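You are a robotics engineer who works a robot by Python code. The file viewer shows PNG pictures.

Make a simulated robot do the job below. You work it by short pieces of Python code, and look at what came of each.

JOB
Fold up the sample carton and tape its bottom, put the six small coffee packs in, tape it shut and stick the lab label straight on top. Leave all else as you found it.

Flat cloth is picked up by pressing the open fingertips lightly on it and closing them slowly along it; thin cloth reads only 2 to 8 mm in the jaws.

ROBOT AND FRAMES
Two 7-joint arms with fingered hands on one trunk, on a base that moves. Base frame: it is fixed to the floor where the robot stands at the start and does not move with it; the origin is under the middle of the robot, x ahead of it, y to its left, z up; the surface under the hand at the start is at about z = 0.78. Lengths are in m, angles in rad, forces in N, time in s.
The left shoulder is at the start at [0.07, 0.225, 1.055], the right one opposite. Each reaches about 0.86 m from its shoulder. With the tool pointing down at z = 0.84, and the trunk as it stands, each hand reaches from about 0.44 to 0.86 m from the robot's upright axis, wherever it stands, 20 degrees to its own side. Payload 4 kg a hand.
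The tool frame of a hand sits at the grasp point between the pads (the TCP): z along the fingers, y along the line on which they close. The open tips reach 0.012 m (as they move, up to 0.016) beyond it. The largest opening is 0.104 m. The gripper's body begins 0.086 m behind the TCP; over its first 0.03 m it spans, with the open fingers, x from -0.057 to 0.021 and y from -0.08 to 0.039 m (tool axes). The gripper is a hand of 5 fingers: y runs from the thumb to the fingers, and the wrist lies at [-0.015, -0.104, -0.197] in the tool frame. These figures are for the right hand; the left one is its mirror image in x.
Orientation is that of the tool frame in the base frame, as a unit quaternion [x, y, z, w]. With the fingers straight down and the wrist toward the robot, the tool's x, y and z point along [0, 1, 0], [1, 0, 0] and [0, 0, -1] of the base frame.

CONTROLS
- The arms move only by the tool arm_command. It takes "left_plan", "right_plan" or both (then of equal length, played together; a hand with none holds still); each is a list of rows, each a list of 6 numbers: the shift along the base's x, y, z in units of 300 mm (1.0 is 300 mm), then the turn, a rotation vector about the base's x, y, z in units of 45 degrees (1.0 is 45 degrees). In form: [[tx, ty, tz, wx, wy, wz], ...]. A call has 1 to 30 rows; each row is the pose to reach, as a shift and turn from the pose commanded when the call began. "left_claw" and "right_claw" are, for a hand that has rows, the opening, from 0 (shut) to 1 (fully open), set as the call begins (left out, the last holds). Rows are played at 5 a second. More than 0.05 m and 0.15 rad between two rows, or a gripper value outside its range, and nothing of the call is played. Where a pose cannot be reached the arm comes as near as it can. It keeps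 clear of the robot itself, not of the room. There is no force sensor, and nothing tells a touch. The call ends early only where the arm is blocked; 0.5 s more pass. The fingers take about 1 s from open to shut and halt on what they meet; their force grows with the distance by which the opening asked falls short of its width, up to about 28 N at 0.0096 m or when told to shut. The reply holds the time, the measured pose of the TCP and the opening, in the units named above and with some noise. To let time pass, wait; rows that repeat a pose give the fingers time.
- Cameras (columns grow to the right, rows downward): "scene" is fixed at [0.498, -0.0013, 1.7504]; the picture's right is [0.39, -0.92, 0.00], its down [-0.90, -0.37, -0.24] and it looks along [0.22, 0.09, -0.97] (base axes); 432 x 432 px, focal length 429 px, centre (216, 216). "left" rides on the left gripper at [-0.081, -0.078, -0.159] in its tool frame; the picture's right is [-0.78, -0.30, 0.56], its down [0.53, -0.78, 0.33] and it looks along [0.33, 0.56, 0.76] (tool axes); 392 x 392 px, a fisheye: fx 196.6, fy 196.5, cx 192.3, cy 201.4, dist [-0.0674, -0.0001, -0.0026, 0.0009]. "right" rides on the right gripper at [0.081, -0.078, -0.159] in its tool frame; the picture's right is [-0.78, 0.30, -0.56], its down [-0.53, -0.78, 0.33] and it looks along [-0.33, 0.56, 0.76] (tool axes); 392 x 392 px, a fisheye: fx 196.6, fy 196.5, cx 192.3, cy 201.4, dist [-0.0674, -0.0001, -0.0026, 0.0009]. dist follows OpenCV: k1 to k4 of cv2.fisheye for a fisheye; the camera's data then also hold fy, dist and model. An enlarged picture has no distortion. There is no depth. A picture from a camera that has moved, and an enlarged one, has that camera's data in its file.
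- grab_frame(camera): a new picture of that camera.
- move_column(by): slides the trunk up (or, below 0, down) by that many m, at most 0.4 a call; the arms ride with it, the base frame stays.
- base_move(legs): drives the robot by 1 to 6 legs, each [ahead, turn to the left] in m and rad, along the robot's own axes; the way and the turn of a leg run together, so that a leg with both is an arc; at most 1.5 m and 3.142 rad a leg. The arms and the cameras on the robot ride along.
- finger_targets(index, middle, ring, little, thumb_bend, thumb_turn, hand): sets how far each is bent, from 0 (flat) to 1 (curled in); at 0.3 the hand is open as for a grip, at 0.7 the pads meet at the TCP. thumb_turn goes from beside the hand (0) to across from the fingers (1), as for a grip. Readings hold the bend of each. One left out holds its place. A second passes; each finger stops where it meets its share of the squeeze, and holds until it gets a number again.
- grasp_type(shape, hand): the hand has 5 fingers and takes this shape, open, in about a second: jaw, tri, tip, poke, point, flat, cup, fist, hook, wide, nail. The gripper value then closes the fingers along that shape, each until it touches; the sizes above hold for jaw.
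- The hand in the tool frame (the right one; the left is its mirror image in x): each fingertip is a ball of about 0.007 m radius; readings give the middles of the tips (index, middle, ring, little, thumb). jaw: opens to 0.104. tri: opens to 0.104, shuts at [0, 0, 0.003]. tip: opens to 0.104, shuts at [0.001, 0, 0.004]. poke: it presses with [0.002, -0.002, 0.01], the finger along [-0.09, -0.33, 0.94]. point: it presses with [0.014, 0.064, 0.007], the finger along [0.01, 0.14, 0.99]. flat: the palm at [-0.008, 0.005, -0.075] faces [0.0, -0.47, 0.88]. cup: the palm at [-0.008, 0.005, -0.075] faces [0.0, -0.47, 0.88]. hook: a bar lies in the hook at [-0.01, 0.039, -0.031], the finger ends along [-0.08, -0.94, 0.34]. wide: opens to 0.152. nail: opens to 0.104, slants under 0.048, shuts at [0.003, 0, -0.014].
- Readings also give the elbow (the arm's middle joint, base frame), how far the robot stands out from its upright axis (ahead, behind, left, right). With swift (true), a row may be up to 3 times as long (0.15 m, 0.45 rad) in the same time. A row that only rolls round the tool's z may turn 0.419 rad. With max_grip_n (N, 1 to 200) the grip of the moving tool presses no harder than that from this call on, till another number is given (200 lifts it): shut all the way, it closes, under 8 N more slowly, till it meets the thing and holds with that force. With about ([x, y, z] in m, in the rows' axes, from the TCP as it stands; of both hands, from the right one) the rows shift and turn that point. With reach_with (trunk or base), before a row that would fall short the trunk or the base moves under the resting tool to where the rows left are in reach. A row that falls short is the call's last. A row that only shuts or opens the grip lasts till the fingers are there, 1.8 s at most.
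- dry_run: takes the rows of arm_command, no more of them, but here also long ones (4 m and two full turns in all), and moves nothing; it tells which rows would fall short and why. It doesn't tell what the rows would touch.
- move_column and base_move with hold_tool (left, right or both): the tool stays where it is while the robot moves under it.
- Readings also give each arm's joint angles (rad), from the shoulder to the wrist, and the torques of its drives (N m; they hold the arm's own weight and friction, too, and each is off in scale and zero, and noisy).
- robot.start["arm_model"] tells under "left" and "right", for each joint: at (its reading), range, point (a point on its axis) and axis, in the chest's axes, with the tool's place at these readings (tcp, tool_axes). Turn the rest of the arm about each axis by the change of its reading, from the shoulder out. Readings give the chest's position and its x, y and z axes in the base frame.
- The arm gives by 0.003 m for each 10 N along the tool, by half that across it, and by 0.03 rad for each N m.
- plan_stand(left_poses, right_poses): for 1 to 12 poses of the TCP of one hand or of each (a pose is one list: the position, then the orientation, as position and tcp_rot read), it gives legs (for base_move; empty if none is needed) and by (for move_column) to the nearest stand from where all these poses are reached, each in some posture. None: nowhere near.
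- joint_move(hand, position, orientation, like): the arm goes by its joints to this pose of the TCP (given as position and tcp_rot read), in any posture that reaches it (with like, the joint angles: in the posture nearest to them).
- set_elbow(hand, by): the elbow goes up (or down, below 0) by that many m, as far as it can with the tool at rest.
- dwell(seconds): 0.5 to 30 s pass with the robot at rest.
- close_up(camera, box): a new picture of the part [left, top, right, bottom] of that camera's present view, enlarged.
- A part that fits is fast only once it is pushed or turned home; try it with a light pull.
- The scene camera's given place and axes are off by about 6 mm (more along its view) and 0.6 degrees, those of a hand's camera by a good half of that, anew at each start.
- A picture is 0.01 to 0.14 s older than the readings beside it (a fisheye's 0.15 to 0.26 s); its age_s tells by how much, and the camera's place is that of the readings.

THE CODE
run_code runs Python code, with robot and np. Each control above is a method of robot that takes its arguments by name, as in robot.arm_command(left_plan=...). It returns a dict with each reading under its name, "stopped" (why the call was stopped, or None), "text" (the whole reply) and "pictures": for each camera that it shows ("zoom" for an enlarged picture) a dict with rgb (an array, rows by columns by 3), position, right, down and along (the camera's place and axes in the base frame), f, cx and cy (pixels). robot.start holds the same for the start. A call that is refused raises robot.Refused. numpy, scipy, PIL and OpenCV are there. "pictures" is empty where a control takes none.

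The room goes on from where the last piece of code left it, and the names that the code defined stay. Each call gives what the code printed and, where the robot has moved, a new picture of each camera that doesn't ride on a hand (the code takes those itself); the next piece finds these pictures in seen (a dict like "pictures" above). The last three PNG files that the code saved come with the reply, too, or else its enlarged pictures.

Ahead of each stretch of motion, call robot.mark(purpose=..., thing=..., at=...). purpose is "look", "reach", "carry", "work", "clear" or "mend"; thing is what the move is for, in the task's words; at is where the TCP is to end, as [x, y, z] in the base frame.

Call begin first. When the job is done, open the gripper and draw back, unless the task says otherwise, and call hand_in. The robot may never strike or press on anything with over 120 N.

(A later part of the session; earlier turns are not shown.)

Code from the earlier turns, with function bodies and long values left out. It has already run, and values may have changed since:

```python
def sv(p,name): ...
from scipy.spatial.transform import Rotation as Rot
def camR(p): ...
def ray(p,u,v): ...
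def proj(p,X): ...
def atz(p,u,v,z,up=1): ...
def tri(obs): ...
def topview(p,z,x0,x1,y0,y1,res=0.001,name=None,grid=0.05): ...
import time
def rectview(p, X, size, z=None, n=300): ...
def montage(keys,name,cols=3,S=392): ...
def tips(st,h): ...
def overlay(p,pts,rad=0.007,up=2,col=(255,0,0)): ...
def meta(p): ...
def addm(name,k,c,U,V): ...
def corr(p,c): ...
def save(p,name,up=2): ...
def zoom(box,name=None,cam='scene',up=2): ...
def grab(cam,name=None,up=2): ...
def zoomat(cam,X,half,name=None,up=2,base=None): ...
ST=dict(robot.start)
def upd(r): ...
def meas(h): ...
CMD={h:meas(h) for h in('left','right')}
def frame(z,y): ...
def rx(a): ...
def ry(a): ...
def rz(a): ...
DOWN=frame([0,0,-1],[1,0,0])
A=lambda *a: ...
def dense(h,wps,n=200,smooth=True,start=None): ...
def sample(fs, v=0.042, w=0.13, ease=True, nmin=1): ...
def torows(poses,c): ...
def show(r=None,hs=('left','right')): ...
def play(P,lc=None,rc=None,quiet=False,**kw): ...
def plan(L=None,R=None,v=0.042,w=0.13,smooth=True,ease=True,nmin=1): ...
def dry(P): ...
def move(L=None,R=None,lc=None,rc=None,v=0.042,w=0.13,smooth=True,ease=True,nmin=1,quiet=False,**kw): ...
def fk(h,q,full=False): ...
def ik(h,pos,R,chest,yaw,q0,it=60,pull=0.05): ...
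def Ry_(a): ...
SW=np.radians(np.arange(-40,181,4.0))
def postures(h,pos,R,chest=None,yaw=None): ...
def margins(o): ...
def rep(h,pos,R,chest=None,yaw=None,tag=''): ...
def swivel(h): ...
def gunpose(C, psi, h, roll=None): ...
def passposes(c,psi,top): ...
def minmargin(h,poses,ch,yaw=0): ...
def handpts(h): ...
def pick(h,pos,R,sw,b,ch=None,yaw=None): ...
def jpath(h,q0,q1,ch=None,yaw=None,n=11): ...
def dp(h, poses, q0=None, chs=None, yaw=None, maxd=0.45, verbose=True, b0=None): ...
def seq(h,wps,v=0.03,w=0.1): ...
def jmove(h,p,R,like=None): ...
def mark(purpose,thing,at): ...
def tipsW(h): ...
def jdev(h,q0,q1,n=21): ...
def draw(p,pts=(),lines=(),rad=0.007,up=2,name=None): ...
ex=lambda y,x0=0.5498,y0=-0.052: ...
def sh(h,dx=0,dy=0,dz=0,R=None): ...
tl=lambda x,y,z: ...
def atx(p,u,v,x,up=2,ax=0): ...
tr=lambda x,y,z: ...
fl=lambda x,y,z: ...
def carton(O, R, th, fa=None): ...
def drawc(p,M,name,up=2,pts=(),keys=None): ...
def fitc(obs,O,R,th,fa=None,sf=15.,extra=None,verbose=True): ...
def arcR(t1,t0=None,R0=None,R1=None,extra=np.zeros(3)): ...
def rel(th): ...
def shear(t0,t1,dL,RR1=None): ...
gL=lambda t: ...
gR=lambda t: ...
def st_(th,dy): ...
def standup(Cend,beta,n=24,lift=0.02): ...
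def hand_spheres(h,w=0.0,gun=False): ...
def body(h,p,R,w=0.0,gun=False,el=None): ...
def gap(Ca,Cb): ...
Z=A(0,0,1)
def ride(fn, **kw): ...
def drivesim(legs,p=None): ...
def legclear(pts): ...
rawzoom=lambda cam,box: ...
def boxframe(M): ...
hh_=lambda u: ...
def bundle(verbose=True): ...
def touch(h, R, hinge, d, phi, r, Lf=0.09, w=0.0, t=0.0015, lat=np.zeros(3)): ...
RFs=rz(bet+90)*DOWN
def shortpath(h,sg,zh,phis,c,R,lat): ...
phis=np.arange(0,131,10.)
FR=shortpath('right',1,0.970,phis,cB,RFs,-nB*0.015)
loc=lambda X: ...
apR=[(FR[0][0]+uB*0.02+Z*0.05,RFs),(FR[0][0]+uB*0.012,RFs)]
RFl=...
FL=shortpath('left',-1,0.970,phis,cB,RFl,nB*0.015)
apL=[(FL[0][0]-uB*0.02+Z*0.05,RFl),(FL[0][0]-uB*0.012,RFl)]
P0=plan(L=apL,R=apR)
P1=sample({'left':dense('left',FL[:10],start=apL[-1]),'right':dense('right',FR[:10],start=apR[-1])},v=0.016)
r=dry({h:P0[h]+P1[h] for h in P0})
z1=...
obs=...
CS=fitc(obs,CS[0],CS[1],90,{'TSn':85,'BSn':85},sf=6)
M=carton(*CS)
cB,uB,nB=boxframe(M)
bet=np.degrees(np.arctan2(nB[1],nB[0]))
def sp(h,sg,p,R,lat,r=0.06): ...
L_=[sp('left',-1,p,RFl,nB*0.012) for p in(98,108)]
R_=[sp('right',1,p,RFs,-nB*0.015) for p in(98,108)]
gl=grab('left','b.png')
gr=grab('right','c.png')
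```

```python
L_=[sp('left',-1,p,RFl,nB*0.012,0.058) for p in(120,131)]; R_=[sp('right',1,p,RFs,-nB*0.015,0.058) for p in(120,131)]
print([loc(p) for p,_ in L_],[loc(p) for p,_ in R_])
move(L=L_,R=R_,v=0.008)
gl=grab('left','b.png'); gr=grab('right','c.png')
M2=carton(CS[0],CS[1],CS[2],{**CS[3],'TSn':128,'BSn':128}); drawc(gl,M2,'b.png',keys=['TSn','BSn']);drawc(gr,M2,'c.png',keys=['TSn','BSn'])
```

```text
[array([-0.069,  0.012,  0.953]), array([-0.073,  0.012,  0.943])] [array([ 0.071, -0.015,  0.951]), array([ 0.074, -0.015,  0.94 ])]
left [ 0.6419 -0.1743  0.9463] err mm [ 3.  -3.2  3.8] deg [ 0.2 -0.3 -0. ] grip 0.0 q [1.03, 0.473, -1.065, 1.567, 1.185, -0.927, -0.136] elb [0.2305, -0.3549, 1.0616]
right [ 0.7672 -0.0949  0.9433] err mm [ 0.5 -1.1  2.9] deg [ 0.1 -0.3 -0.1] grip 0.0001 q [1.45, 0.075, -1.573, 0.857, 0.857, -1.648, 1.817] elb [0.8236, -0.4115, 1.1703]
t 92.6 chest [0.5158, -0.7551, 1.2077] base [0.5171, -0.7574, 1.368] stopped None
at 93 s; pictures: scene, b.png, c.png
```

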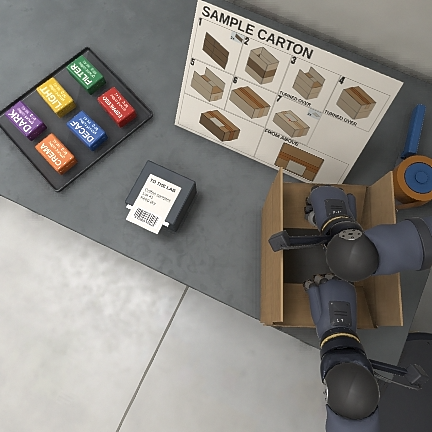

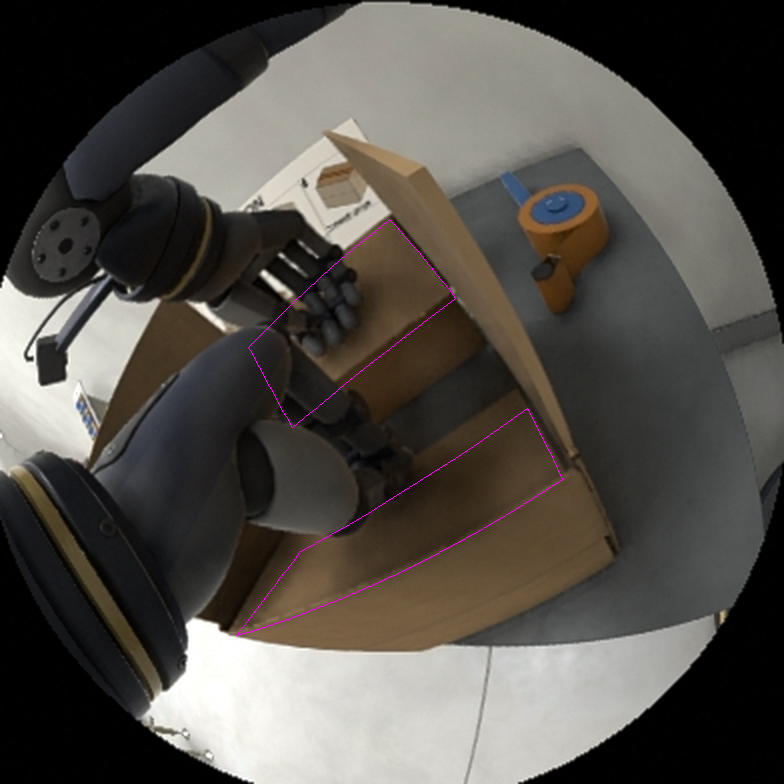

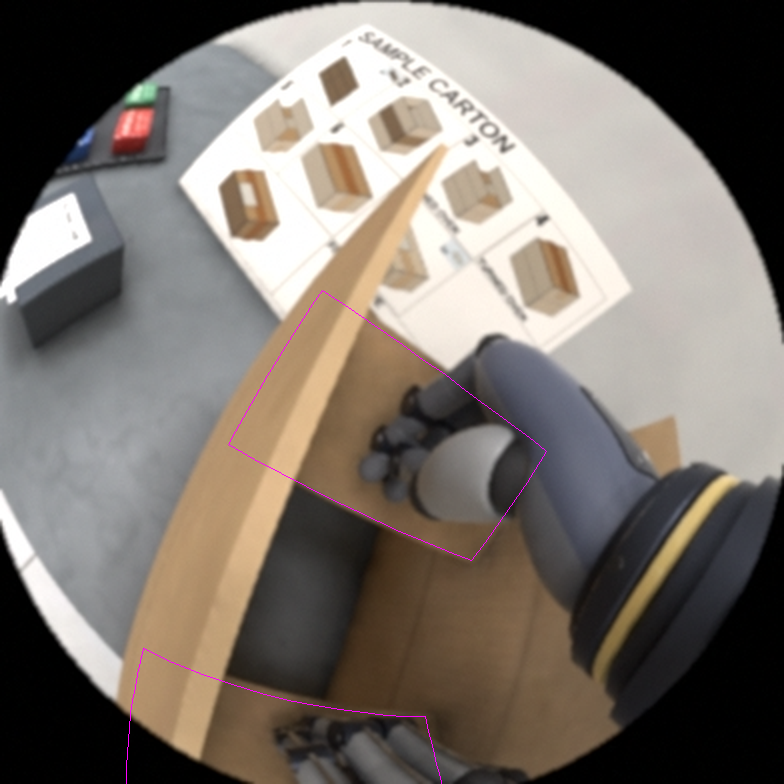

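```python
P1=plan(L=[(CMD['left'][0]-uB*0.004-Z*0.007,RFl)],R=[(CMD['right'][0]+uB*0.002-Z*0.004,RFs)],v=0.005)
upL=[(cB-uB*0.068+nB*0.012+Z*0.985,RFl),(cB-uB*0.085+nB*0.005+Z*1.04,RFl)]; upR=[(cB+uB*0.068-nB*0.015+Z*0.985,RFs),(cB+uB*0.075-nB*0.005+Z*1.04,RFs)]
P2=sample({'left':dense('left',upL,start=P1['left'][-1]),'right':dense('right',upR,start=P1['right'][-1])},v=0.025)
play({h:P1[h]+[P1[h][-1]] for h in P1},quiet=True)
mark('clear','sample carton (short flaps)',upR[-1][0])
play(P2)
gl=grab('left'); gr=grab('right'); z1=zoomat('scene',cB+Z*0.95,125)
M2=carton(CS[0],CS[1],CS[2],{**CS[3],'TSn':90,'BSn':90}); ks=['TSn','BSn','BLn','TLn']; drawc(gl,M2,'b.png',keys=ks);drawc(gr,M2,'c.png',keys=ks);drawc(z1,M2,'a.png',keys=ks)
```

```text
left [ 0.6256 -0.1682  1.0419] err mm [0.8 0.8 1.9] deg [-0.1  0.1  0. ] grip 0.0 q [1.182, 0.504, -0.993, 1.62, 1.29, -1.094, -0.08] elb [0.2284, -0.3342, 1.1064]
right [ 0.7728 -0.1038  1.0411] err mm [ 2.  -0.9  1.1] deg [-0.2 -0.3 -0.2] grip 0.0001 q [1.614, 0.138, -1.546, 0.976, 0.958, -1.792, 1.78] elb [0.8443, -0.4133, 1.2222]
t 96.8 chest [0.5161, -0.7544, 1.2077] base [0.5171, -0.7574, 1.368] stopped None
at 97 s; pictures: scene, b.png, c.png, a.png
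```

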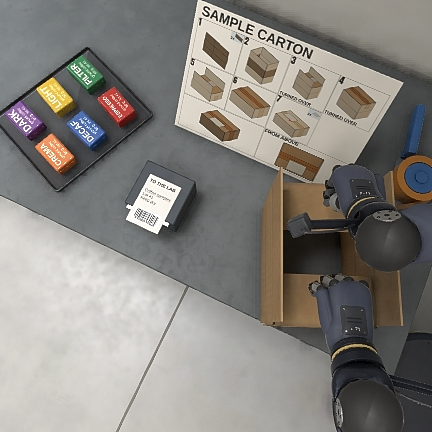

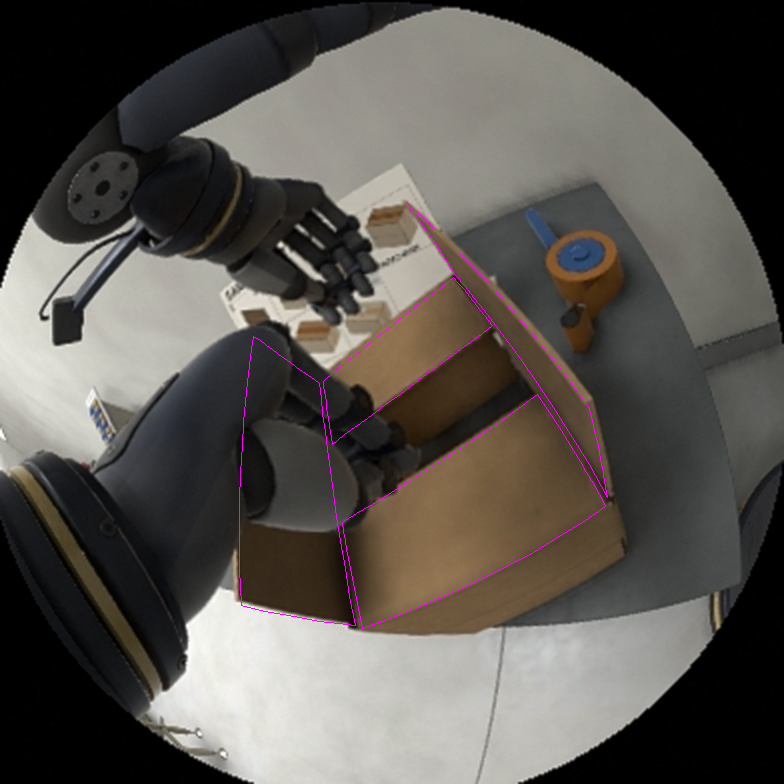

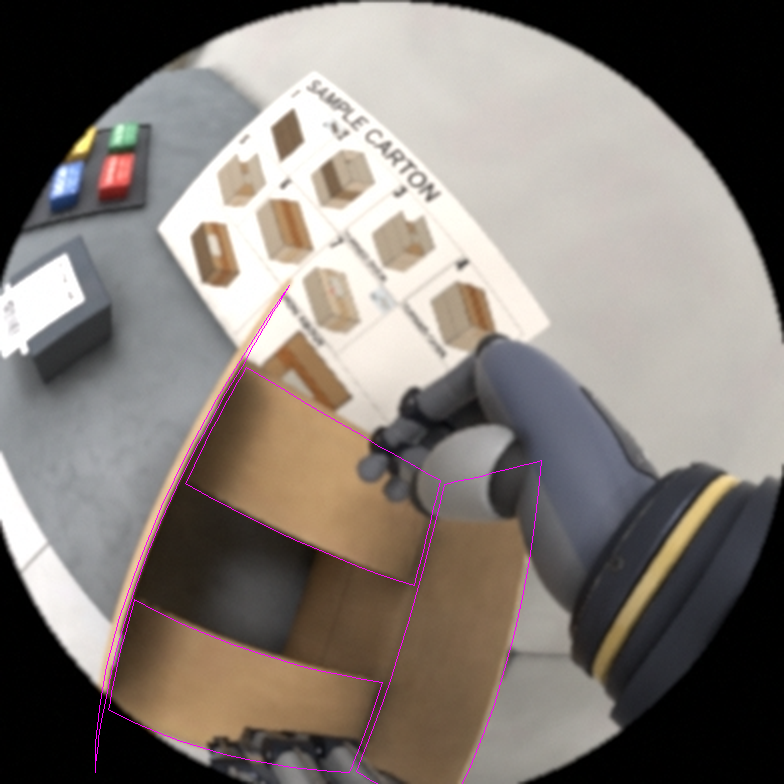

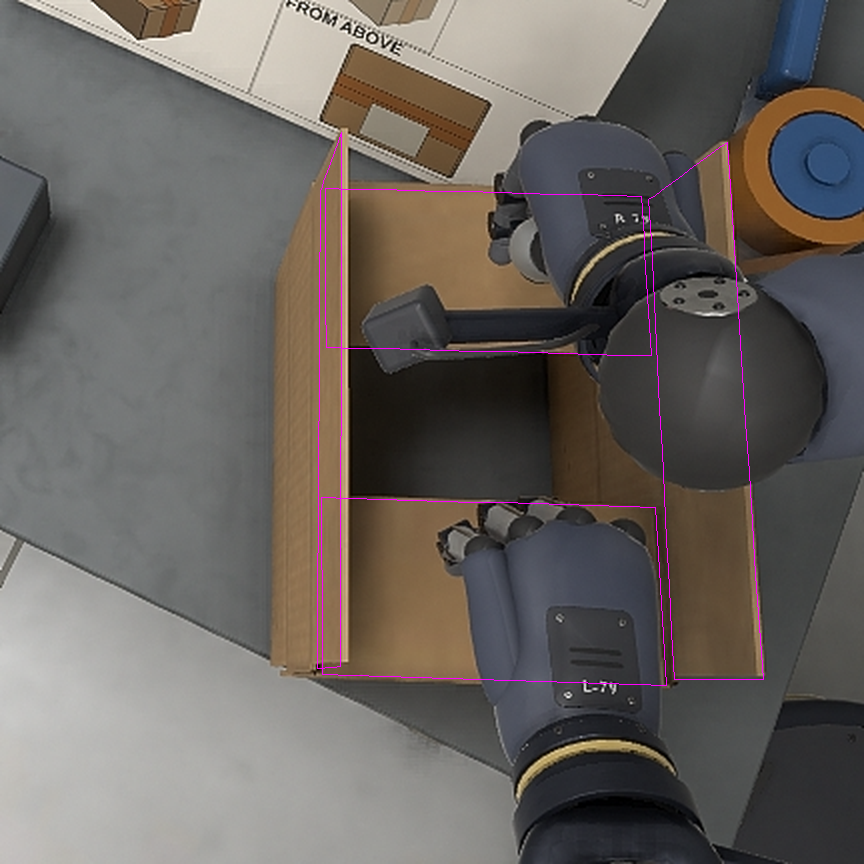

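```python
def arm_body(h,p,R,o,i,ch,yaw,w=0.0,gun=False):
    C=body(h,p,R,w,gun,el=o['el'][i]); s=ch+rz(np.degrees(yaw)).apply([0.07,0.225 if h=='left' else -0.225,0])
    return np.vstack([C]+[[*(o['el'][i]*(1-t)+s*t),0.06] for t in np.linspace(0,.6,4)])
def right_sweep(poses,ch,yaw):
    b,out=dp('right',seq('right',poses,v=0.04,w=0.12),chs=ch,yaw=yaw,verbose=False)
    if out is None: return b,None
    Cs=[]
    for (p,R),(sw,q) in list(zip(seq('right',poses,v=0.04,w=0.12),out))[::2]:
        o,D=postures('right',p,R,ch,yaw); Cs.append(arm_body('right',p,R,o,np.abs(np.degrees(SW)-sw).argmin(),ch,yaw,0.02,True))
    return b,Cs
def hand_ori(yaw,pitch,roll): # yaw of tool y (world), pitch: tool z tipped toward tool y, roll: about the horizontal y
    return rz(yaw)*rx(roll)*ry(-pitch)*DOWN
def best_left(top,ch,yaw,CR,us=(-0.10,-0.05,0.0)):
    res=[]
    for u in us:
      for yw in(-75,-60,-45,-25,0,20):
        for pit in(0,25,50):
          for rol in(-25,0,25):
            R=hand_ori(yw,pit,rol); p=cB+uB*u-nB*0.068+Z*(top+0.01)
            g0=gap(body('left',p,R),CR)
            if g0<0.0: continue
            o,D=postures('left',p,R,ch,yaw)
            if o is None: continue
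            m=margins(o)[0]
            for i in range(0,len(SW),4):
                if m[i]>0.15:
                    g=gap(arm_body('left',p,R,o,i,ch,yaw),CR); res.append((round(min(g/0.1,m[i]),2),round(g,3),round(m[i],2),u,yw,pit,rol,round(np.degrees(SW[i]))))
    res.sort(reverse=True); return res
t0=time.time()
for H,bx_,by_,cz in[(78.4,0.517,-0.757,1.2),(65,0.42,-0.68,1.2),(55,0.36,-0.62,1.2),(55,0.36,-0.62,1.1),(48,0.30,-0.58,1.15),(48,0.34,-0.58,1.3)]:
    ch=A(bx_,by_,cz); y=np.radians(H)
    pp=passposes(cB,bet+180,0.974)
    b1,_=right_sweep(pp,ch,y); b,Cs=right_sweep(pp[2:],ch,y)
    if Cs is None: print(H,ch,'no'); continue
    r=best_left(0.974,ch,y,np.vstack(Cs)); print(H,ch,'right',round(b1,2),[tuple(float(v) for v in x) for x in r[:3]])
print(time.time()-t0)
```

```text
78.4 [ 0.517 -0.757  1.2  ] right 0.37 [(0.26, 0.026, 0.69, -0.1, 0.0, 50.0, -25.0, 40.0), (0.26, 0.026, 0.64, -0.1, 0.0, 50.0, -25.0, 24.0), (0.26, 0.026, 0.54, -0.1, 0.0, 50.0, -25.0, 8.0)]
65 [ 0.42 -0.68  1.2 ] right 0.37 [(0.26, 0.026, 0.89, -0.1, 0.0, 50.0, -25.0, 40.0), (0.26, 0.026, 0.76, -0.1, 0.0, 50.0, -25.0, 24.0), (0.26, 0.026, 0.59, -0.1, 0.0, 50.0, -25.0, 56.0)]
55 [ 0.36 -0.62  1.2 ] right 0.26 [(0.26, 0.026, 0.72, -0.1, 0.0, 50.0, -25.0, 56.0), (0.26, 0.026, 0.72, -0.1, 0.0, 50.0, -25.0, 40.0), (0.26, 0.026, 0.72, -0.1, 0.0, 50.0, -25.0, 24.0)]
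55 [ 0.36 -0.62  1.1 ] right 0.27 [(0.26, 0.026, 0.59, -0.1, 0.0, 50.0, -25.0, 72.0), (0.26, 0.026, 0.59, -0.1, 0.0, 50.0, -25.0, 56.0), (0.26, 0.026, 0.59, -0.1, 0.0, 50.0, -25.0, 40.0)]
48 [ 0.3  -0.58  1.15] right -9 [(0.26, 0.026, 0.52, -0.1, 0.0, 50.0, -25.0, 72.0), (0.26, 0.026, 0.52, -0.1, 0.0, 50.0, -25.0, 56.0), (0.26, 0.026, 0.52, -0.1, 0.0, 50.0, -25.0, 40.0)]
48 [ 0.34 -0.58  1.3 ] right 0.29 [(0.26, 0.026, 0.76, -0.1, 0.0, 50.0, -25.0, 40.0), (0.26, 0.026, 0.61, -0.1, 0.0, 50.0, -25.0, 56.0), (0.26, 0.026, 0.6, -0.1, 0.0, 50.0, -25.0, 24.0)]
7.230705261230469
at 97 s; pictures: none, as the robot has not moved
```

```python
cB=cB+uB*0.002
phl=np.array([0,10,20,30,40,50,60,70,80,86.])
def longpaths(c,zh,RL,RR,st0=0.10,st1=0.135):
    Ls=[];Rs=[]
    for p in phl:
        s=np.interp(p,[0,55,86],[st0,st0,st1])/2; r=np.interp(p,[0,45,86],[0.076,0.074,0.07])
        Ls.append((touch('left',RL,c-nB*0.0905+Z*zh,nB,p,r,Lf=0.091,lat=-uB*s),RL))
        Rs.append((touch('right',RR,c+nB*0.0905+Z*zh,-nB,p,r,Lf=0.091,lat=uB*s),RR))
    return Ls,Rs
RFs=rz(bet+90)*DOWN
for pl_ in(12,20):
    RLl=hand_ori(bet+90,pl_,0); Ls,Rs=longpaths(cB,0.972,RLl,RFs)
    print(pl_,[round(gap(body('left',*a,el=ST['left_elbow']),body('right',*b,el=ST['right_elbow'])),3) for a,b in zip(Ls,Rs)])
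RLl=hand_ori(bet+90,16,0); Ls,Rs=longpaths(cB,0.972,RLl,RFs)
for p,a,b in zip(phl,Ls,Rs): print(p,loc(a[0]),loc(b[0]))
apL=[(cB-uB*0.08-nB*0.02+Z*1.085,RFl),(Ls[0][0]*A(1,1,0)-nB*0.012+Z*1.095,RLl),(Ls[0][0]-nB*0.012,RLl)]
apR=[(cB+uB*0.075+nB*0.02+Z*1.085,RFs),(Rs[0][0]*A(1,1,0)+nB*0.012+Z*1.095,RFs),(Rs[0][0]+nB*0.012,RFs)]
P0=plan(L=apL,R=apR,v=0.035)
P1=sample({'left':dense('left',Ls,start=apL[-1]),'right':dense('right',Rs,start=apR[-1])},v=0.015)
r=dry({h:P0[h]+P1[h] for h in P0})
print([loc(p) for p,_ in P0['left']]); print([round(gap(body('left',*a,el=ST['left_elbow']),body('right',*b,el=ST['right_elbow'])),3) for a,b in zip(P0['left'],P0['right'])])
```

```text
12 [np.float64(0.087), np.float64(0.076), np.float64(0.057), np.float64(0.041), np.float64(0.032), np.float64(0.028), np.float64(0.032), np.float64(0.035), np.float64(0.038), np.float64(0.041)]
20 [np.float64(0.103), np.float64(0.08), np.float64(0.062), np.float64(0.048), np.float64(0.039), np.float64(0.036), np.float64(0.038), np.float64(0.042), np.float64(0.047), np.float64(0.049)]
0.0 [-0.05  -0.107  1.048] [0.05  0.107 1.048]
10.0 [-0.05  -0.093  1.049] [0.05  0.093 1.049]
20.0 [-0.05  -0.079  1.048] [0.05  0.08  1.048]
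30.0 [-0.05  -0.066  1.044] [0.05  0.067 1.045]
40.0 [-0.05  -0.054  1.038] [0.05  0.055 1.039]
50.0 [-0.05  -0.044  1.031] [0.05  0.044 1.031]
60.0 [-0.053 -0.036  1.022] [0.053 0.035 1.021]
70.0 [-0.058 -0.029  1.012] [0.058 0.028 1.01 ]
80.0 [-0.064 -0.024  1.   ] [0.064 0.023 0.999]
86.0 [-0.068 -0.022  0.993] [0.068 0.022 0.991]
19 rows: every row is in reach
left fingertips at the last pose, as now bent (base frame): [[0.638, -0.146, 0.991], [0.633, -0.127, 0.992], [0.627, -0.112, 0.995], [0.621, -0.097, 1.007], [0.637, -0.137, 0.995]]
right fingertips at the last pose, as now bent (base frame): [[0.774, -0.124, 0.99], [0.777, -0.142, 0.991], [0.789, -0.156, 0.992], [0.797, -0.168, 1.004], [0.792, -0.126, 0.998]]
[array([-0.085, -0.001,  1.057]), array([-0.081, -0.016,  1.083]), array([-0.073, -0.045,  1.089]), array([-0.064, -0.074,  1.092]), array([-0.055, -0.103,  1.094]), array([-0.05 , -0.119,  1.082]), array([-0.05 , -0.119,  1.059]), array([-0.05 , -0.119,  1.048])]
[np.float64(0.044), np.float64(0.051), np.float64(0.049), np.float64(0.059), np.float64(0.096), np.float64(0.106), np.float64(0.106), np.float64(0.106)]
at 97 s; pictures: scene
```

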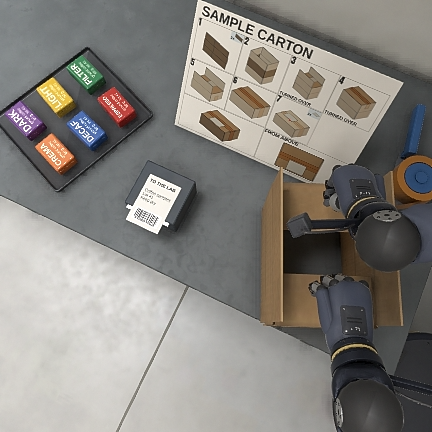

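```python
Ls,Rs=longpaths(cB,0.972,RLl,RFs,0.088,0.135)
apL=[(cB-uB*0.08-nB*0.02+Z*1.087,RFl),(Ls[0][0]*A(1,1,0)-nB*0.012+Z*1.097,RLl),(Ls[0][0]-nB*0.012,RLl)]
apR=[(cB+uB*0.075+nB*0.02+Z*1.087,RFs),(Rs[0][0]*A(1,1,0)+nB*0.017+Z*1.097,RFs),(Rs[0][0]+nB*0.017,RFs)]
P0=plan(L=apL,R=apR,v=0.035)
P1=sample({'left':dense('left',Ls[:6],start=apL[-1]),'right':dense('right',Rs[:6],start=apR[-1])},v=0.015)
mark('reach','sample carton (long flaps)',Rs[0][0]); play(P0,quiet=True)
mark('work','sample carton (fold the long flaps)',Rs[-1][0]); play(P1)
gl=grab('left'); gr=grab('right'); z1=zoomat('scene',cB+Z*0.95,125)
M2=carton(CS[0],CS[1],CS[2],{**CS[3],'TSn':90,'BSn':90,'BLn':50,'TLn':50}); ks=['BLn','TLn','BS','BSf']; drawc(gl,M2,'b.png',keys=ks);drawc(gr,M2,'c.png',keys=ks);drawc(z1,M2,'a.png',keys=ks)
```

```text
left [ 0.6459 -0.1071  1.0335] err mm [-1.6  0.7  2.4] deg [ 0.3 -0.1  0.2] grip 0.0 q [1.194, 0.401, -0.979, 1.353, 1.328, -0.988, -0.258] elb [0.2573, -0.3291, 1.1034]
right [ 0.7627 -0.1614  1.0335] err mm [ 1.5 -2.2  2.3] deg [-0.2 -0.3 -0.1] grip 0.0001 q [1.805, 0.258, -1.869, 1.339, 1.272, -1.698, 2.039] elb [0.881, -0.4347, 1.2805]
t 101.3 chest [0.5176, -0.7542, 1.2078] base [0.5171, -0.7574, 1.368] stopped None
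at 101 s; pictures: scene, b.png, c.png, a.png
```

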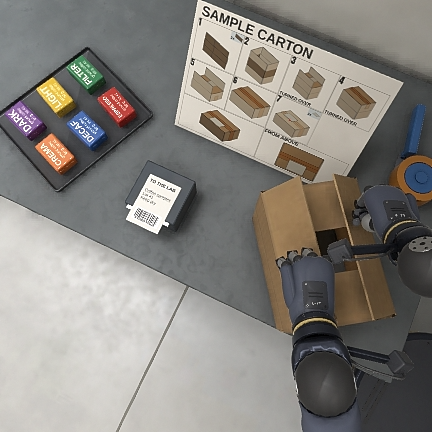

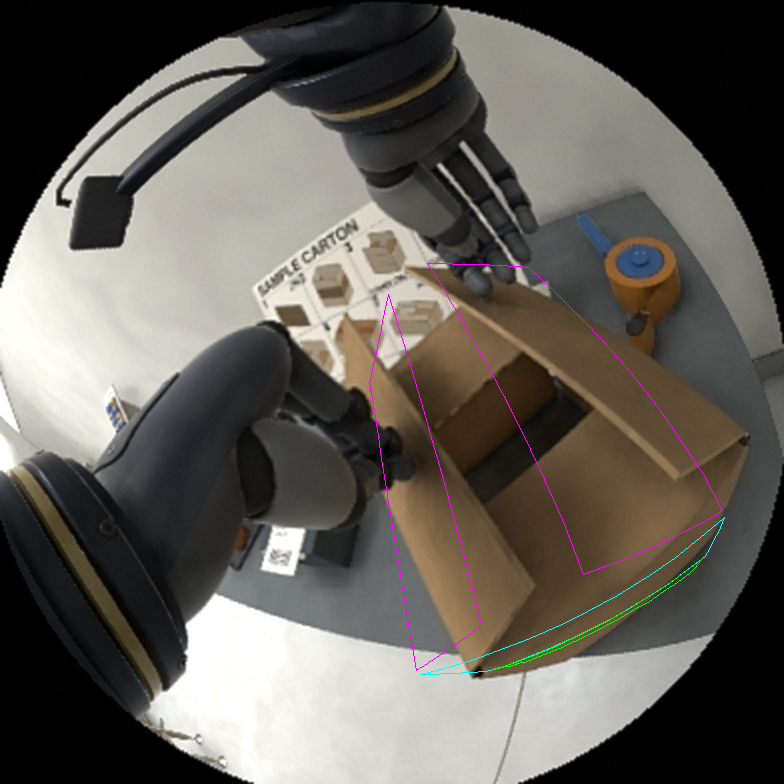

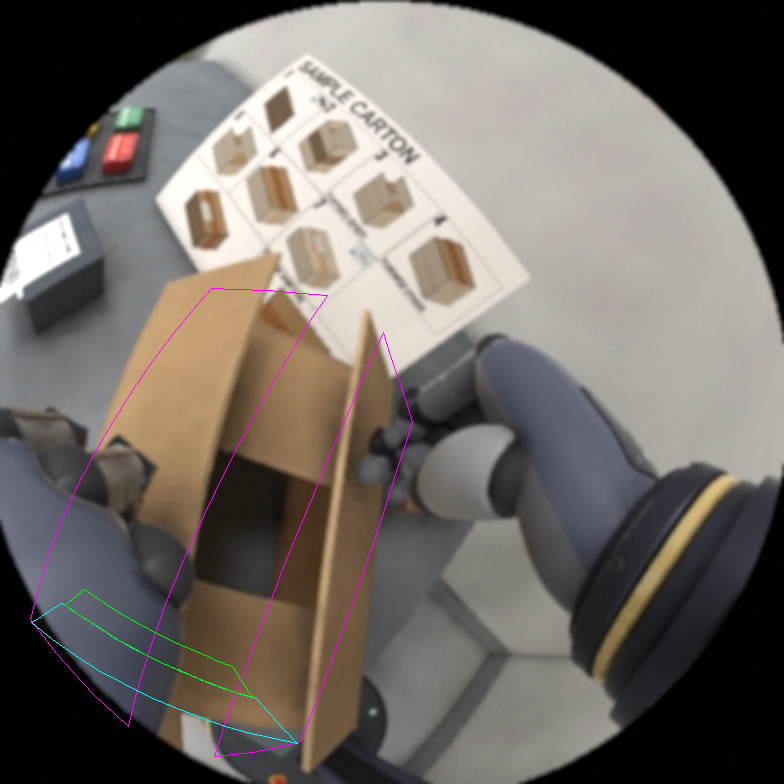

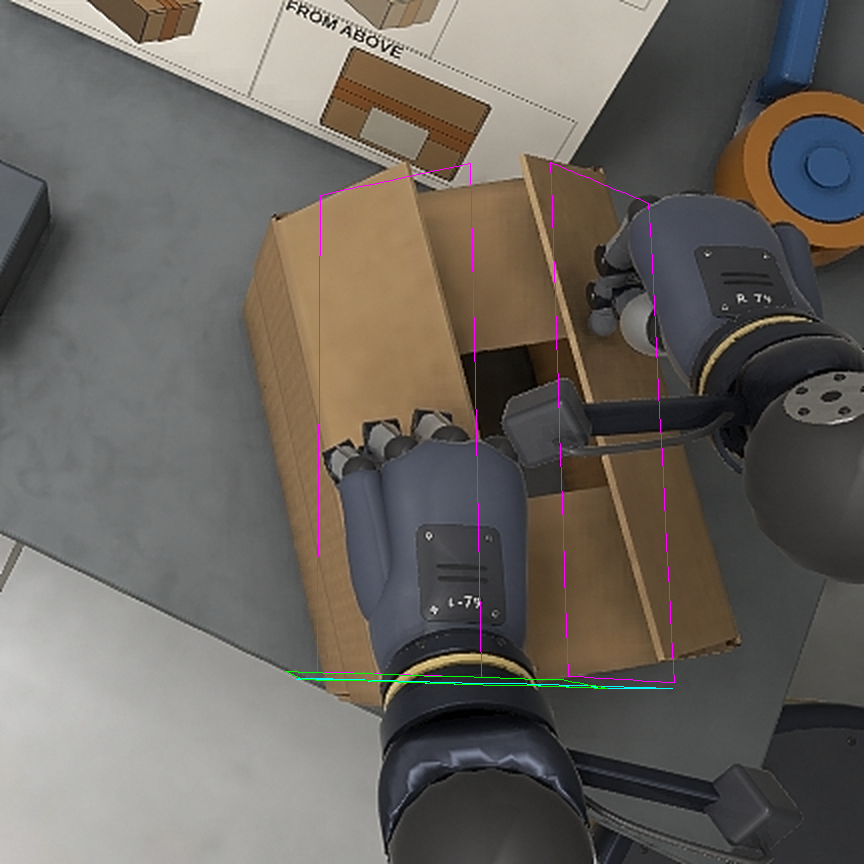

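```python
obs=[(z1,406,162,2,'BLn',2),(z1,525,154,2,'TLn',3),(z1,661,660,2,'TLn',2),(z1,275,214,2,'BL',1),(z1,603,168,2,'TL',0),(z1,740,642,2,'TL',1),(z1,244,314,2,'BLf',2),
(gl,345,313,2,'BLn',2),(gl,404,269,2,'TLn',3),(gl,677,477,2,'TLn',2),(gl,533,588,2,'BLn',3),(gl,476,673,2,'BL',0),(gl,747,440,2,'TL',1),
(gr,278,253,2,'BLn',2),(gr,367,311,2,'TLn',3),(gr,307,770,2,'TLn',2),(gr,166,284,2,'BL',1)]
CS=fitc(obs,CS[0],rz(12)*CS[1],90,{'TSn':90,'BSn':90,'BLn':45,'TLn':45},sf=6); M=carton(*CS); print(boxframe(M),M['BLn'],M['BLf'],M['TLf'])
cB,uB,nB=boxframe(M); bet=np.degrees(np.arctan2(nB[1],nB[0])); print(bet,loc(CMD['left'][0]),loc(CMD['right'][0]))
drawc(z1,M,'a.png')
```

```text
O [ 0.6581 -0.0613  0.9208] euler zyx [-140.4   89.7  -84.8] theta 88.0 {'BLn': 40.0, 'TSn': 90.0, 'TLn': 43.6, 'BSn': 90.0, 'BLf': -1.7, 'TSf': 0.0, 'TLf': 0.0, 'BSf': 0.0}
res mm [0.9, 2.7, 1.4, 2.8, 3.4, 1.5, 1.4, 0.9, 0.4, 0.2, 1.1, 2.4, 0.2, 2.7, 2.3, 0.7, 5.9]
(array([ 0.7062, -0.1373,  0.    ]), array([0.8253, 0.5647, 0.    ]), array([ 0.5647, -0.8253,  0.    ])) [[ 0.5531 -0.1331  0.9725]
 [ 0.7635  0.0109  0.971 ]
 [ 0.7968 -0.0371  1.0408]
 [ 0.5864 -0.1811  1.0423]] [[ 0.5526 -0.1335  0.8705]
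 [ 0.7631  0.0105  0.869 ]
 [ 0.7612  0.0124  0.7781]
 [ 0.5507 -0.1316  0.7795]] [[ 0.8594 -0.1415  0.8692]
 [ 0.649  -0.2855  0.8706]
 [ 0.6486 -0.2859  0.7796]
 [ 0.859  -0.1419  0.7782]]
-55.61992427935714 [-0.032 -0.057  1.031] [0.033 0.049 1.031]
at 101 s; pictures: a.png
```

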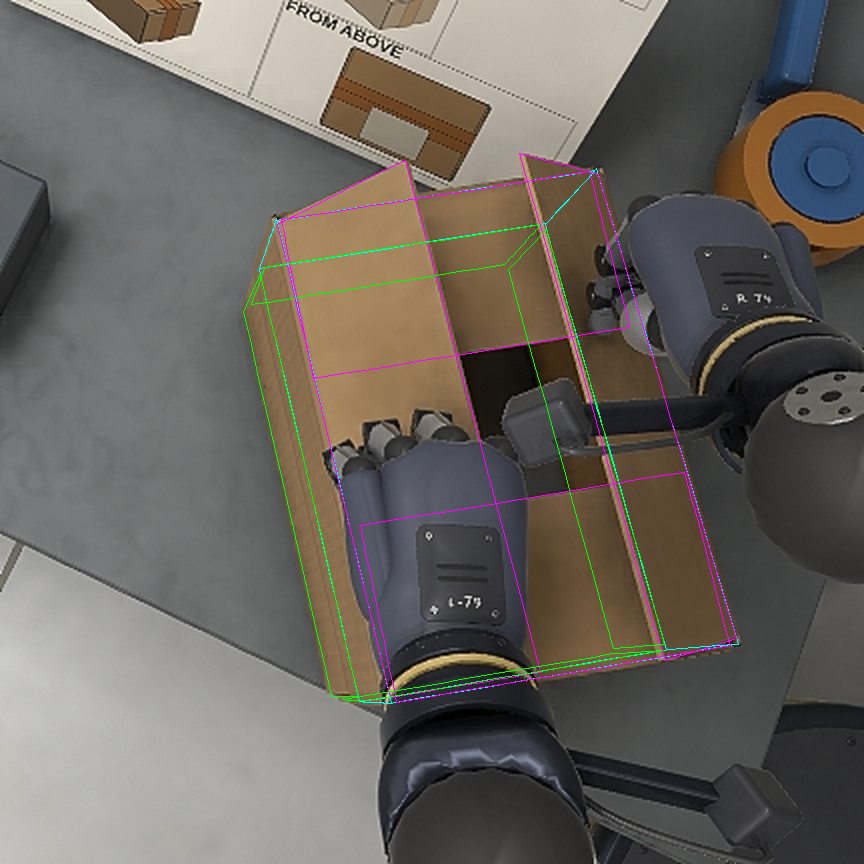

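```python
def lp(ps,ss):
    Ls=[];Rs=[]
    for p,s in zip(ps,ss):
        r=np.interp(p,[0,45,86],[0.076,0.072,0.07])
        Ls.append((touch('left',RLl,cB-nB*0.0905+Z*0.971,nB,p,r,Lf=0.091,lat=-uB*s/2)-Z*0.002,RLl))
        Rs.append((touch('right',RFs,cB+nB*0.0905+Z*0.971,-nB,p,r,Lf=0.091,lat=uB*s/2)-Z*0.002,RFs))
    return Ls,Rs
Ls,Rs=lp([52,62,72,80,87],[0.066,0.070,0.080,0.09,0.098])
print([(loc(a[0]),loc(b[0]),round(gap(body('left',*a,el=ST['left_elbow']),body('right',*b,el=ST['right_elbow'])),3)) for a,b in zip(Ls,Rs)])
P=plan(L=Ls,R=Rs,v=0.012); r=dry(P)
if 'every row' in r['text']:
    play(P); gl=grab('left','b.png'); gr=grab('right','c.png'); z1=zoomat('scene',cB+Z*0.95,125,'a.png')
```

```text
[(array([-0.033, -0.043,  1.025]), array([0.033, 0.043, 1.025]), np.float64(0.028)), (array([-0.035, -0.035,  1.016]), array([0.035, 0.035, 1.016]), np.float64(0.019)), (array([-0.04 , -0.028,  1.006]), array([0.04 , 0.028, 1.005]), np.float64(0.013)), (array([-0.045, -0.024,  0.997]), array([0.045, 0.024, 0.996]), np.float64(0.011)), (array([-0.049, -0.021,  0.989]), array([0.049, 0.021, 0.987]), np.float64(0.012))]
7 rows: every row is in reach
left fingertips at the last pose, as now bent (base frame): [[0.657, -0.154, 0.987], [0.655, -0.138, 0.988], [0.647, -0.122, 0.991], [0.641, -0.107, 1.003], [0.657, -0.146, 0.992]]
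right fingertips at the last pose, as now bent (base frame): [[0.756, -0.123, 0.988], [0.76, -0.14, 0.988], [0.773, -0.153, 0.988], [0.78, -0.165, 1.0], [0.776, -0.123, 0.995]]
left [ 0.6531 -0.1476  0.9934] err mm [-0.6 -0.3  4.5] deg [ 0.  -0.5  0.1] grip 0.0 q [1.087, 0.445, -1.012, 1.518, 1.218, -0.927, -0.138] elb [0.2433, -0.3413, 1.075]
right [ 0.7575 -0.1283  0.9906] err mm [-1.2 -1.   3.4] deg [0.2 0.  0. ] grip 0.0001 q [1.705, 0.168, -1.885, 1.148, 1.216, -1.614, 1.986] elb [0.8542, -0.4217, 1.2464]
t 103.1 chest [0.5175, -0.7545, 1.2077] base [0.5171, -0.7574, 1.368] stopped None
at 103 s; pictures: scene, b.png, c.png, a.png
```

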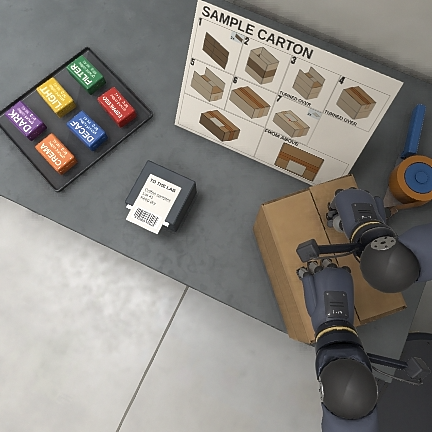

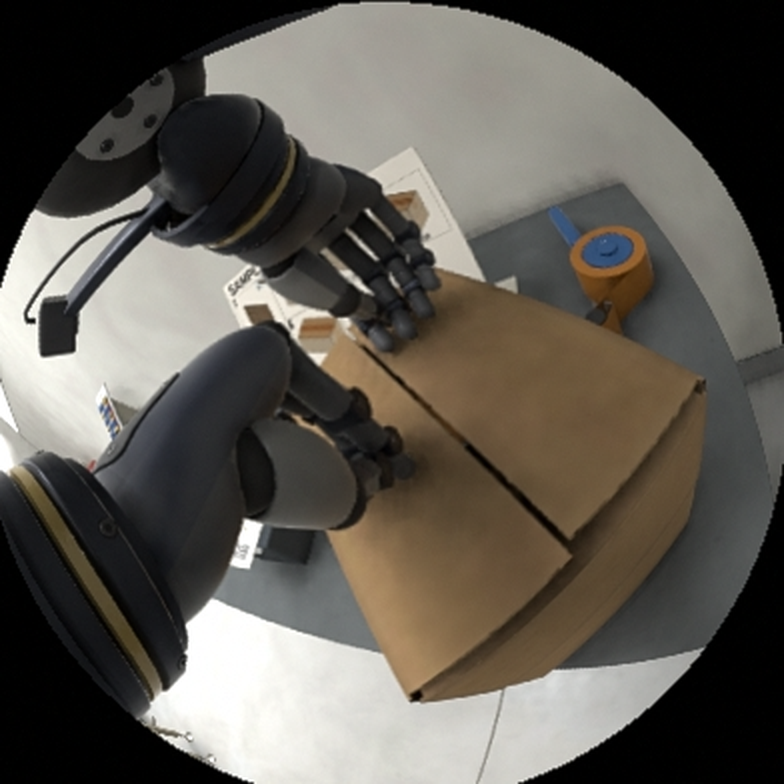

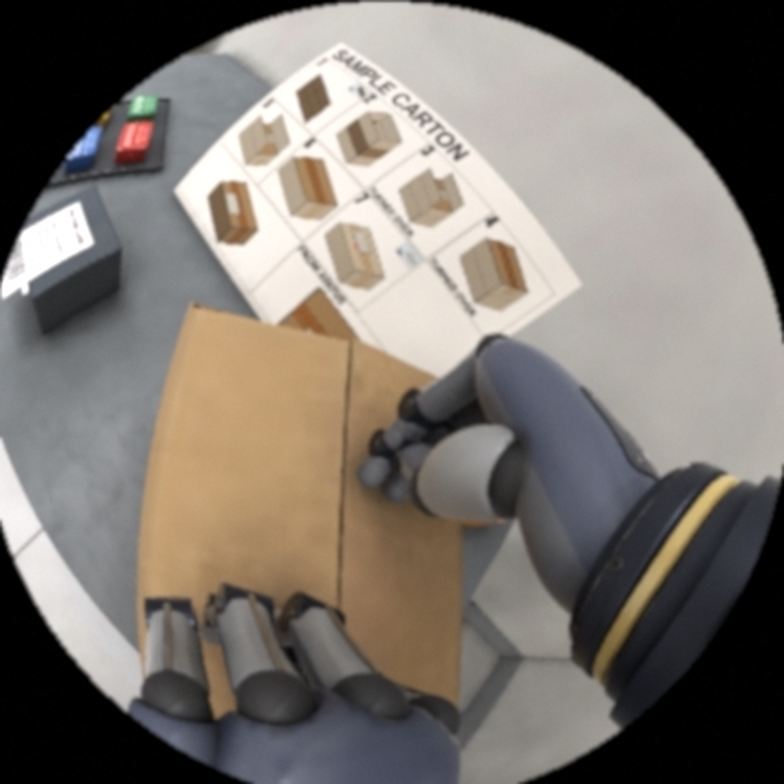

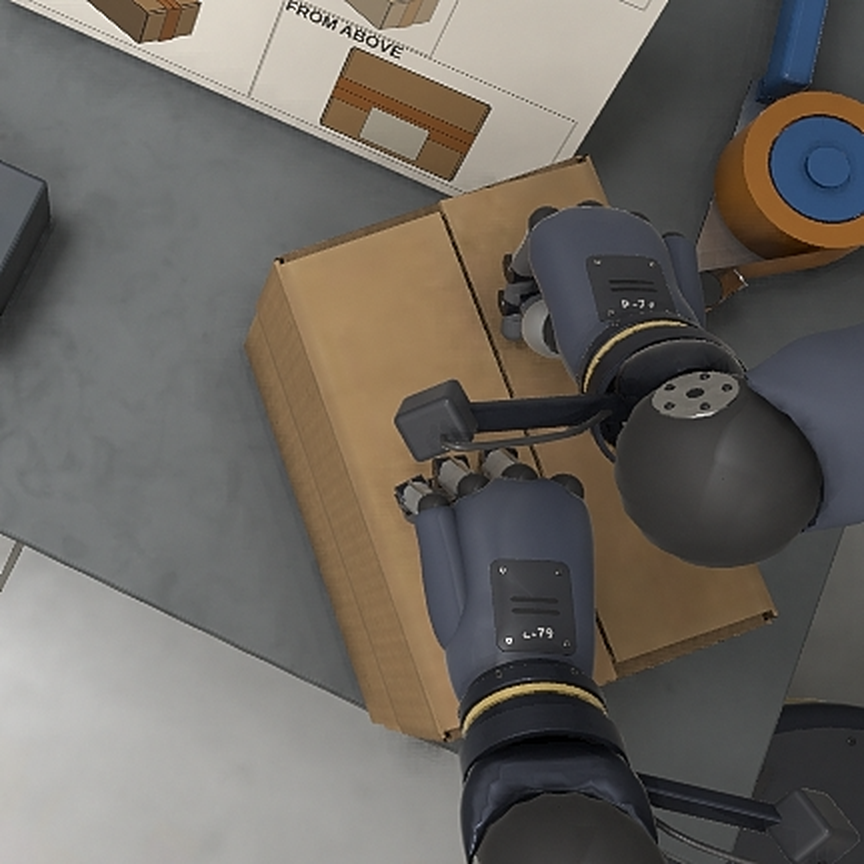

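```python
obs=[(z1,437,210,2,'BLn',2),(z1,441,203,2,'TLn',3),(z1,614,662,2,'TLn',2),(z1,278,259,2,'BL',1),(z1,586,156,2,'TL',0),(z1,776,615,2,'TL',1),(z1,447,741,2,'BL',0),(z1,246,346,2,'BLf',2),(z1,371,722,2,'BLf',3),
(gl,570,539,2,'TLn',2),(gl,571,553,2,'BLn',3),(gl,414,698,2,'BL',0),(gl,703,384,2,'TL',1),(gl,689,514,2,'TLf',2),
(gr,350,341,2,'BLn',2),(gr,193,305,2,'BL',1)]
CS=fitc(obs,CS[0],rz(8)*CS[1],90,{'TSn':90,'BSn':90,'BLn':84,'TLn':84},sf=6); M=carton(*CS); print(M['BLn'],M['BLf'],M['TLf'])
cB,uB,nB=boxframe(M); bet=np.degrees(np.arctan2(nB[1],nB[0])); print(cB,bet,loc(CMD['left'][0]),loc(CMD['right'][0]))
drawc(z1,M,'a.png')
for H,bx_,by_,cz in[(78.4,0.517,-0.757,1.2),(78.4,0.517,-0.757,1.1),(78.4,0.517,-0.757,1.35),(88,0.517,-0.757,1.2),(98,0.517,-0.757,1.2),(88,0.517,-0.757,1.1),(90,0.6,-0.757,1.2),(98,0.66,-0.757,1.2)]:
    ch=A(bx_,by_,cz); y=np.radians(H)
    pp=passposes(cB,bet+180,0.974)
    b1,_=right_sweep(pp,ch,y); b,Cs=right_sweep(pp[2:],ch,y)
    if Cs is None: print(H,ch,'no'); continue
    r=best_left(0.974,ch,y,np.vstack(Cs),us=(-0.1,)); print(H,ch,'right',round(b1,2),[tuple(float(v) for v in x) for x in r[:2]])
```

```text
O [ 0.646  -0.0825  0.9191] euler zyx [-62.6  89.  -13. ] theta 91.6 {'BLn': 81.4, 'TSn': 90.0, 'TLn': 81.4, 'BSn': 90.0, 'BLf': -4.1, 'TSf': 0.0, 'TLf': -0.3, 'BSf': 0.0}
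res mm [2.2, 1.8, 2.5, 0.8, 1.2, 1.8, 1.9, 0.9, 2.0, 2.8, 0.8, 1.3, 1.0, 1.6, 0.7, 1.2]
[[ 0.5485 -0.1644  0.9705]
 [ 0.7427  0.0009  0.9696]
 [ 0.8009 -0.0674  0.9846]
 [ 0.6067 -0.2327  0.9856]] [[ 0.5493 -0.1659  0.8686]
 [ 0.7435 -0.0006  0.8676]
 [ 0.7399  0.0031  0.7767]
 [ 0.5457 -0.1622  0.7777]] [[ 0.8638 -0.1344  0.8705]
 [ 0.6696 -0.2997  0.8715]
 [ 0.6707 -0.3014  0.7805]
 [ 0.8648 -0.1362  0.7795]]
[ 0.7062 -0.1494  0.    ] -49.6002412494577 [-0.039 -0.036  0.989] [0.054 0.017 0.987]
78.4 [ 0.517 -0.757  1.2  ] right 0.29 [(0.26, 0.026, 0.99, -0.1, 20.0, 25.0, -25.0, 56.0), (0.26, 0.026, 0.9, -0.1, 20.0, 50.0, -25.0, 40.0)]
78.4 [ 0.517 -0.757  1.1  ] right 0.3 [(0.26, 0.026, 0.99, -0.1, 20.0, 25.0, -25.0, 56.0), (0.26, 0.026, 0.87, -0.1, 20.0, 25.0, -25.0, 72.0)]
78.4 [ 0.517 -0.757  1.35 ] right -9 [(0.26, 0.026, 0.89, -0.1, 20.0, 25.0, -25.0, 56.0), (0.26, 0.026, 0.77, -0.1, 20.0, 25.0, -25.0, 40.0)]
88 [ 0.517 -0.757  1.2  ] right 0.15 [(0.26, 0.026, 0.78, -0.1, 20.0, 25.0, -25.0, 72.0), (0.26, 0.026, 0.76, -0.1, 20.0, 25.0, -25.0, 56.0)]
98 [ 0.517 -0.757  1.2  ] right 0.01 [(0.26, 0.026, 0.54, -0.1, 20.0, 50.0, -25.0, 56.0), (0.26, 0.026, 0.54, -0.1, 20.0, 50.0, -25.0, 40.0)]
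88 [ 0.517 -0.757  1.1  ] right 0.16 [(0.26, 0.026, 0.9, -0.1, 20.0, 50.0, -25.0, 56.0), (0.26, 0.026, 0.8, -0.1, 20.0, 25.0, -25.0, 72.0)]
90 [ 0.6   -0.757  1.2  ] right 0.24 [(0.26, 0.026, 0.86, -0.1, 20.0, 25.0, -25.0, 56.0), (0.26, 0.026, 0.82, -0.1, 20.0, 50.0, -25.0, 40.0)]
98 [ 0.66  -0.757  1.2  ] right 0.25 [(0.26, 0.026, 0.75, -0.1, 20.0, 50.0, -25.0, 40.0), (0.26, 0.026, 0.75, -0.1, 20.0, 25.0, -25.0, 56.0)]
at 103 s; pictures: a.png
```

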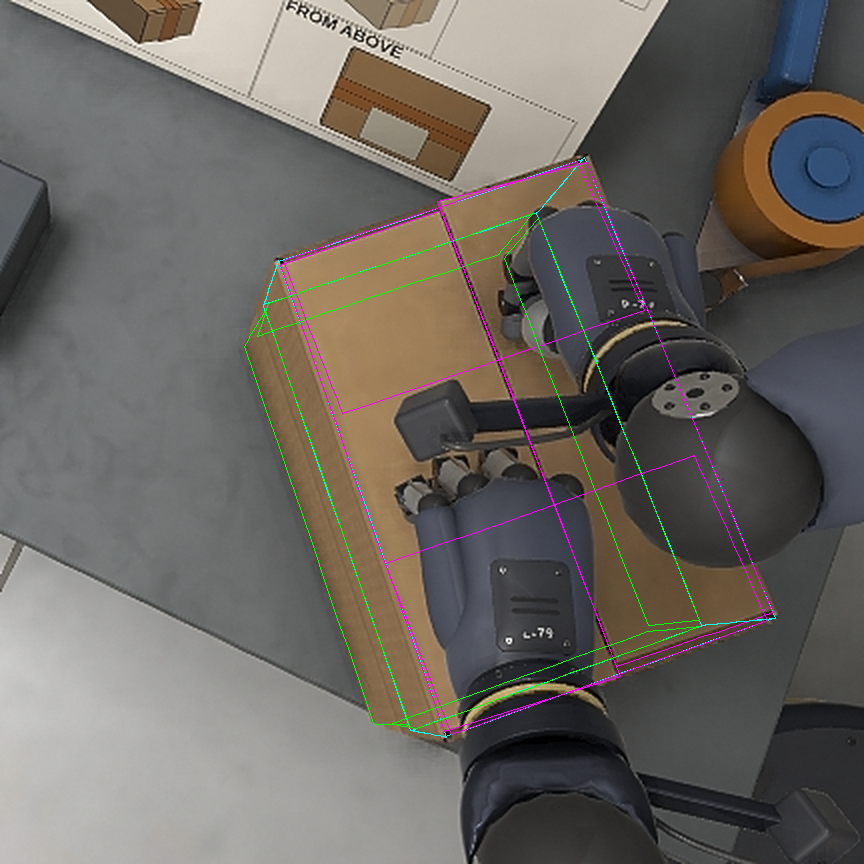

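```python
move(L=[sh('left',0,0,-0.008)],R=[sh('right',0,0,-0.011)],v=0.005)
gl=grab('left','b.png'); z1=zoomat('scene',cB+Z*0.95,125,'a.png')
```

```text
left [ 0.654  -0.1499  0.9874] err mm [ 0.3 -2.6  6.5] deg [-0.1 -0.4  0.1] grip 0.0 q [1.075, 0.442, -1.018, 1.517, 1.213, -0.916, -0.143] elb [0.2415, -0.3478, 1.0722]
right [ 0.7592 -0.1292  0.9815] err mm [ 0.5 -1.9  5.3] deg [ 0.1 -0.1  0.1] grip 0.0001 q [1.688, 0.166, -1.888, 1.143, 1.204, -1.606, 1.993] elb [0.8531, -0.418, 1.239]
t 104.2 chest [0.5173, -0.7547, 1.2078] base [0.5171, -0.7574, 1.368] stopped None
at 104 s; pictures: scene, b.png, a.png
```

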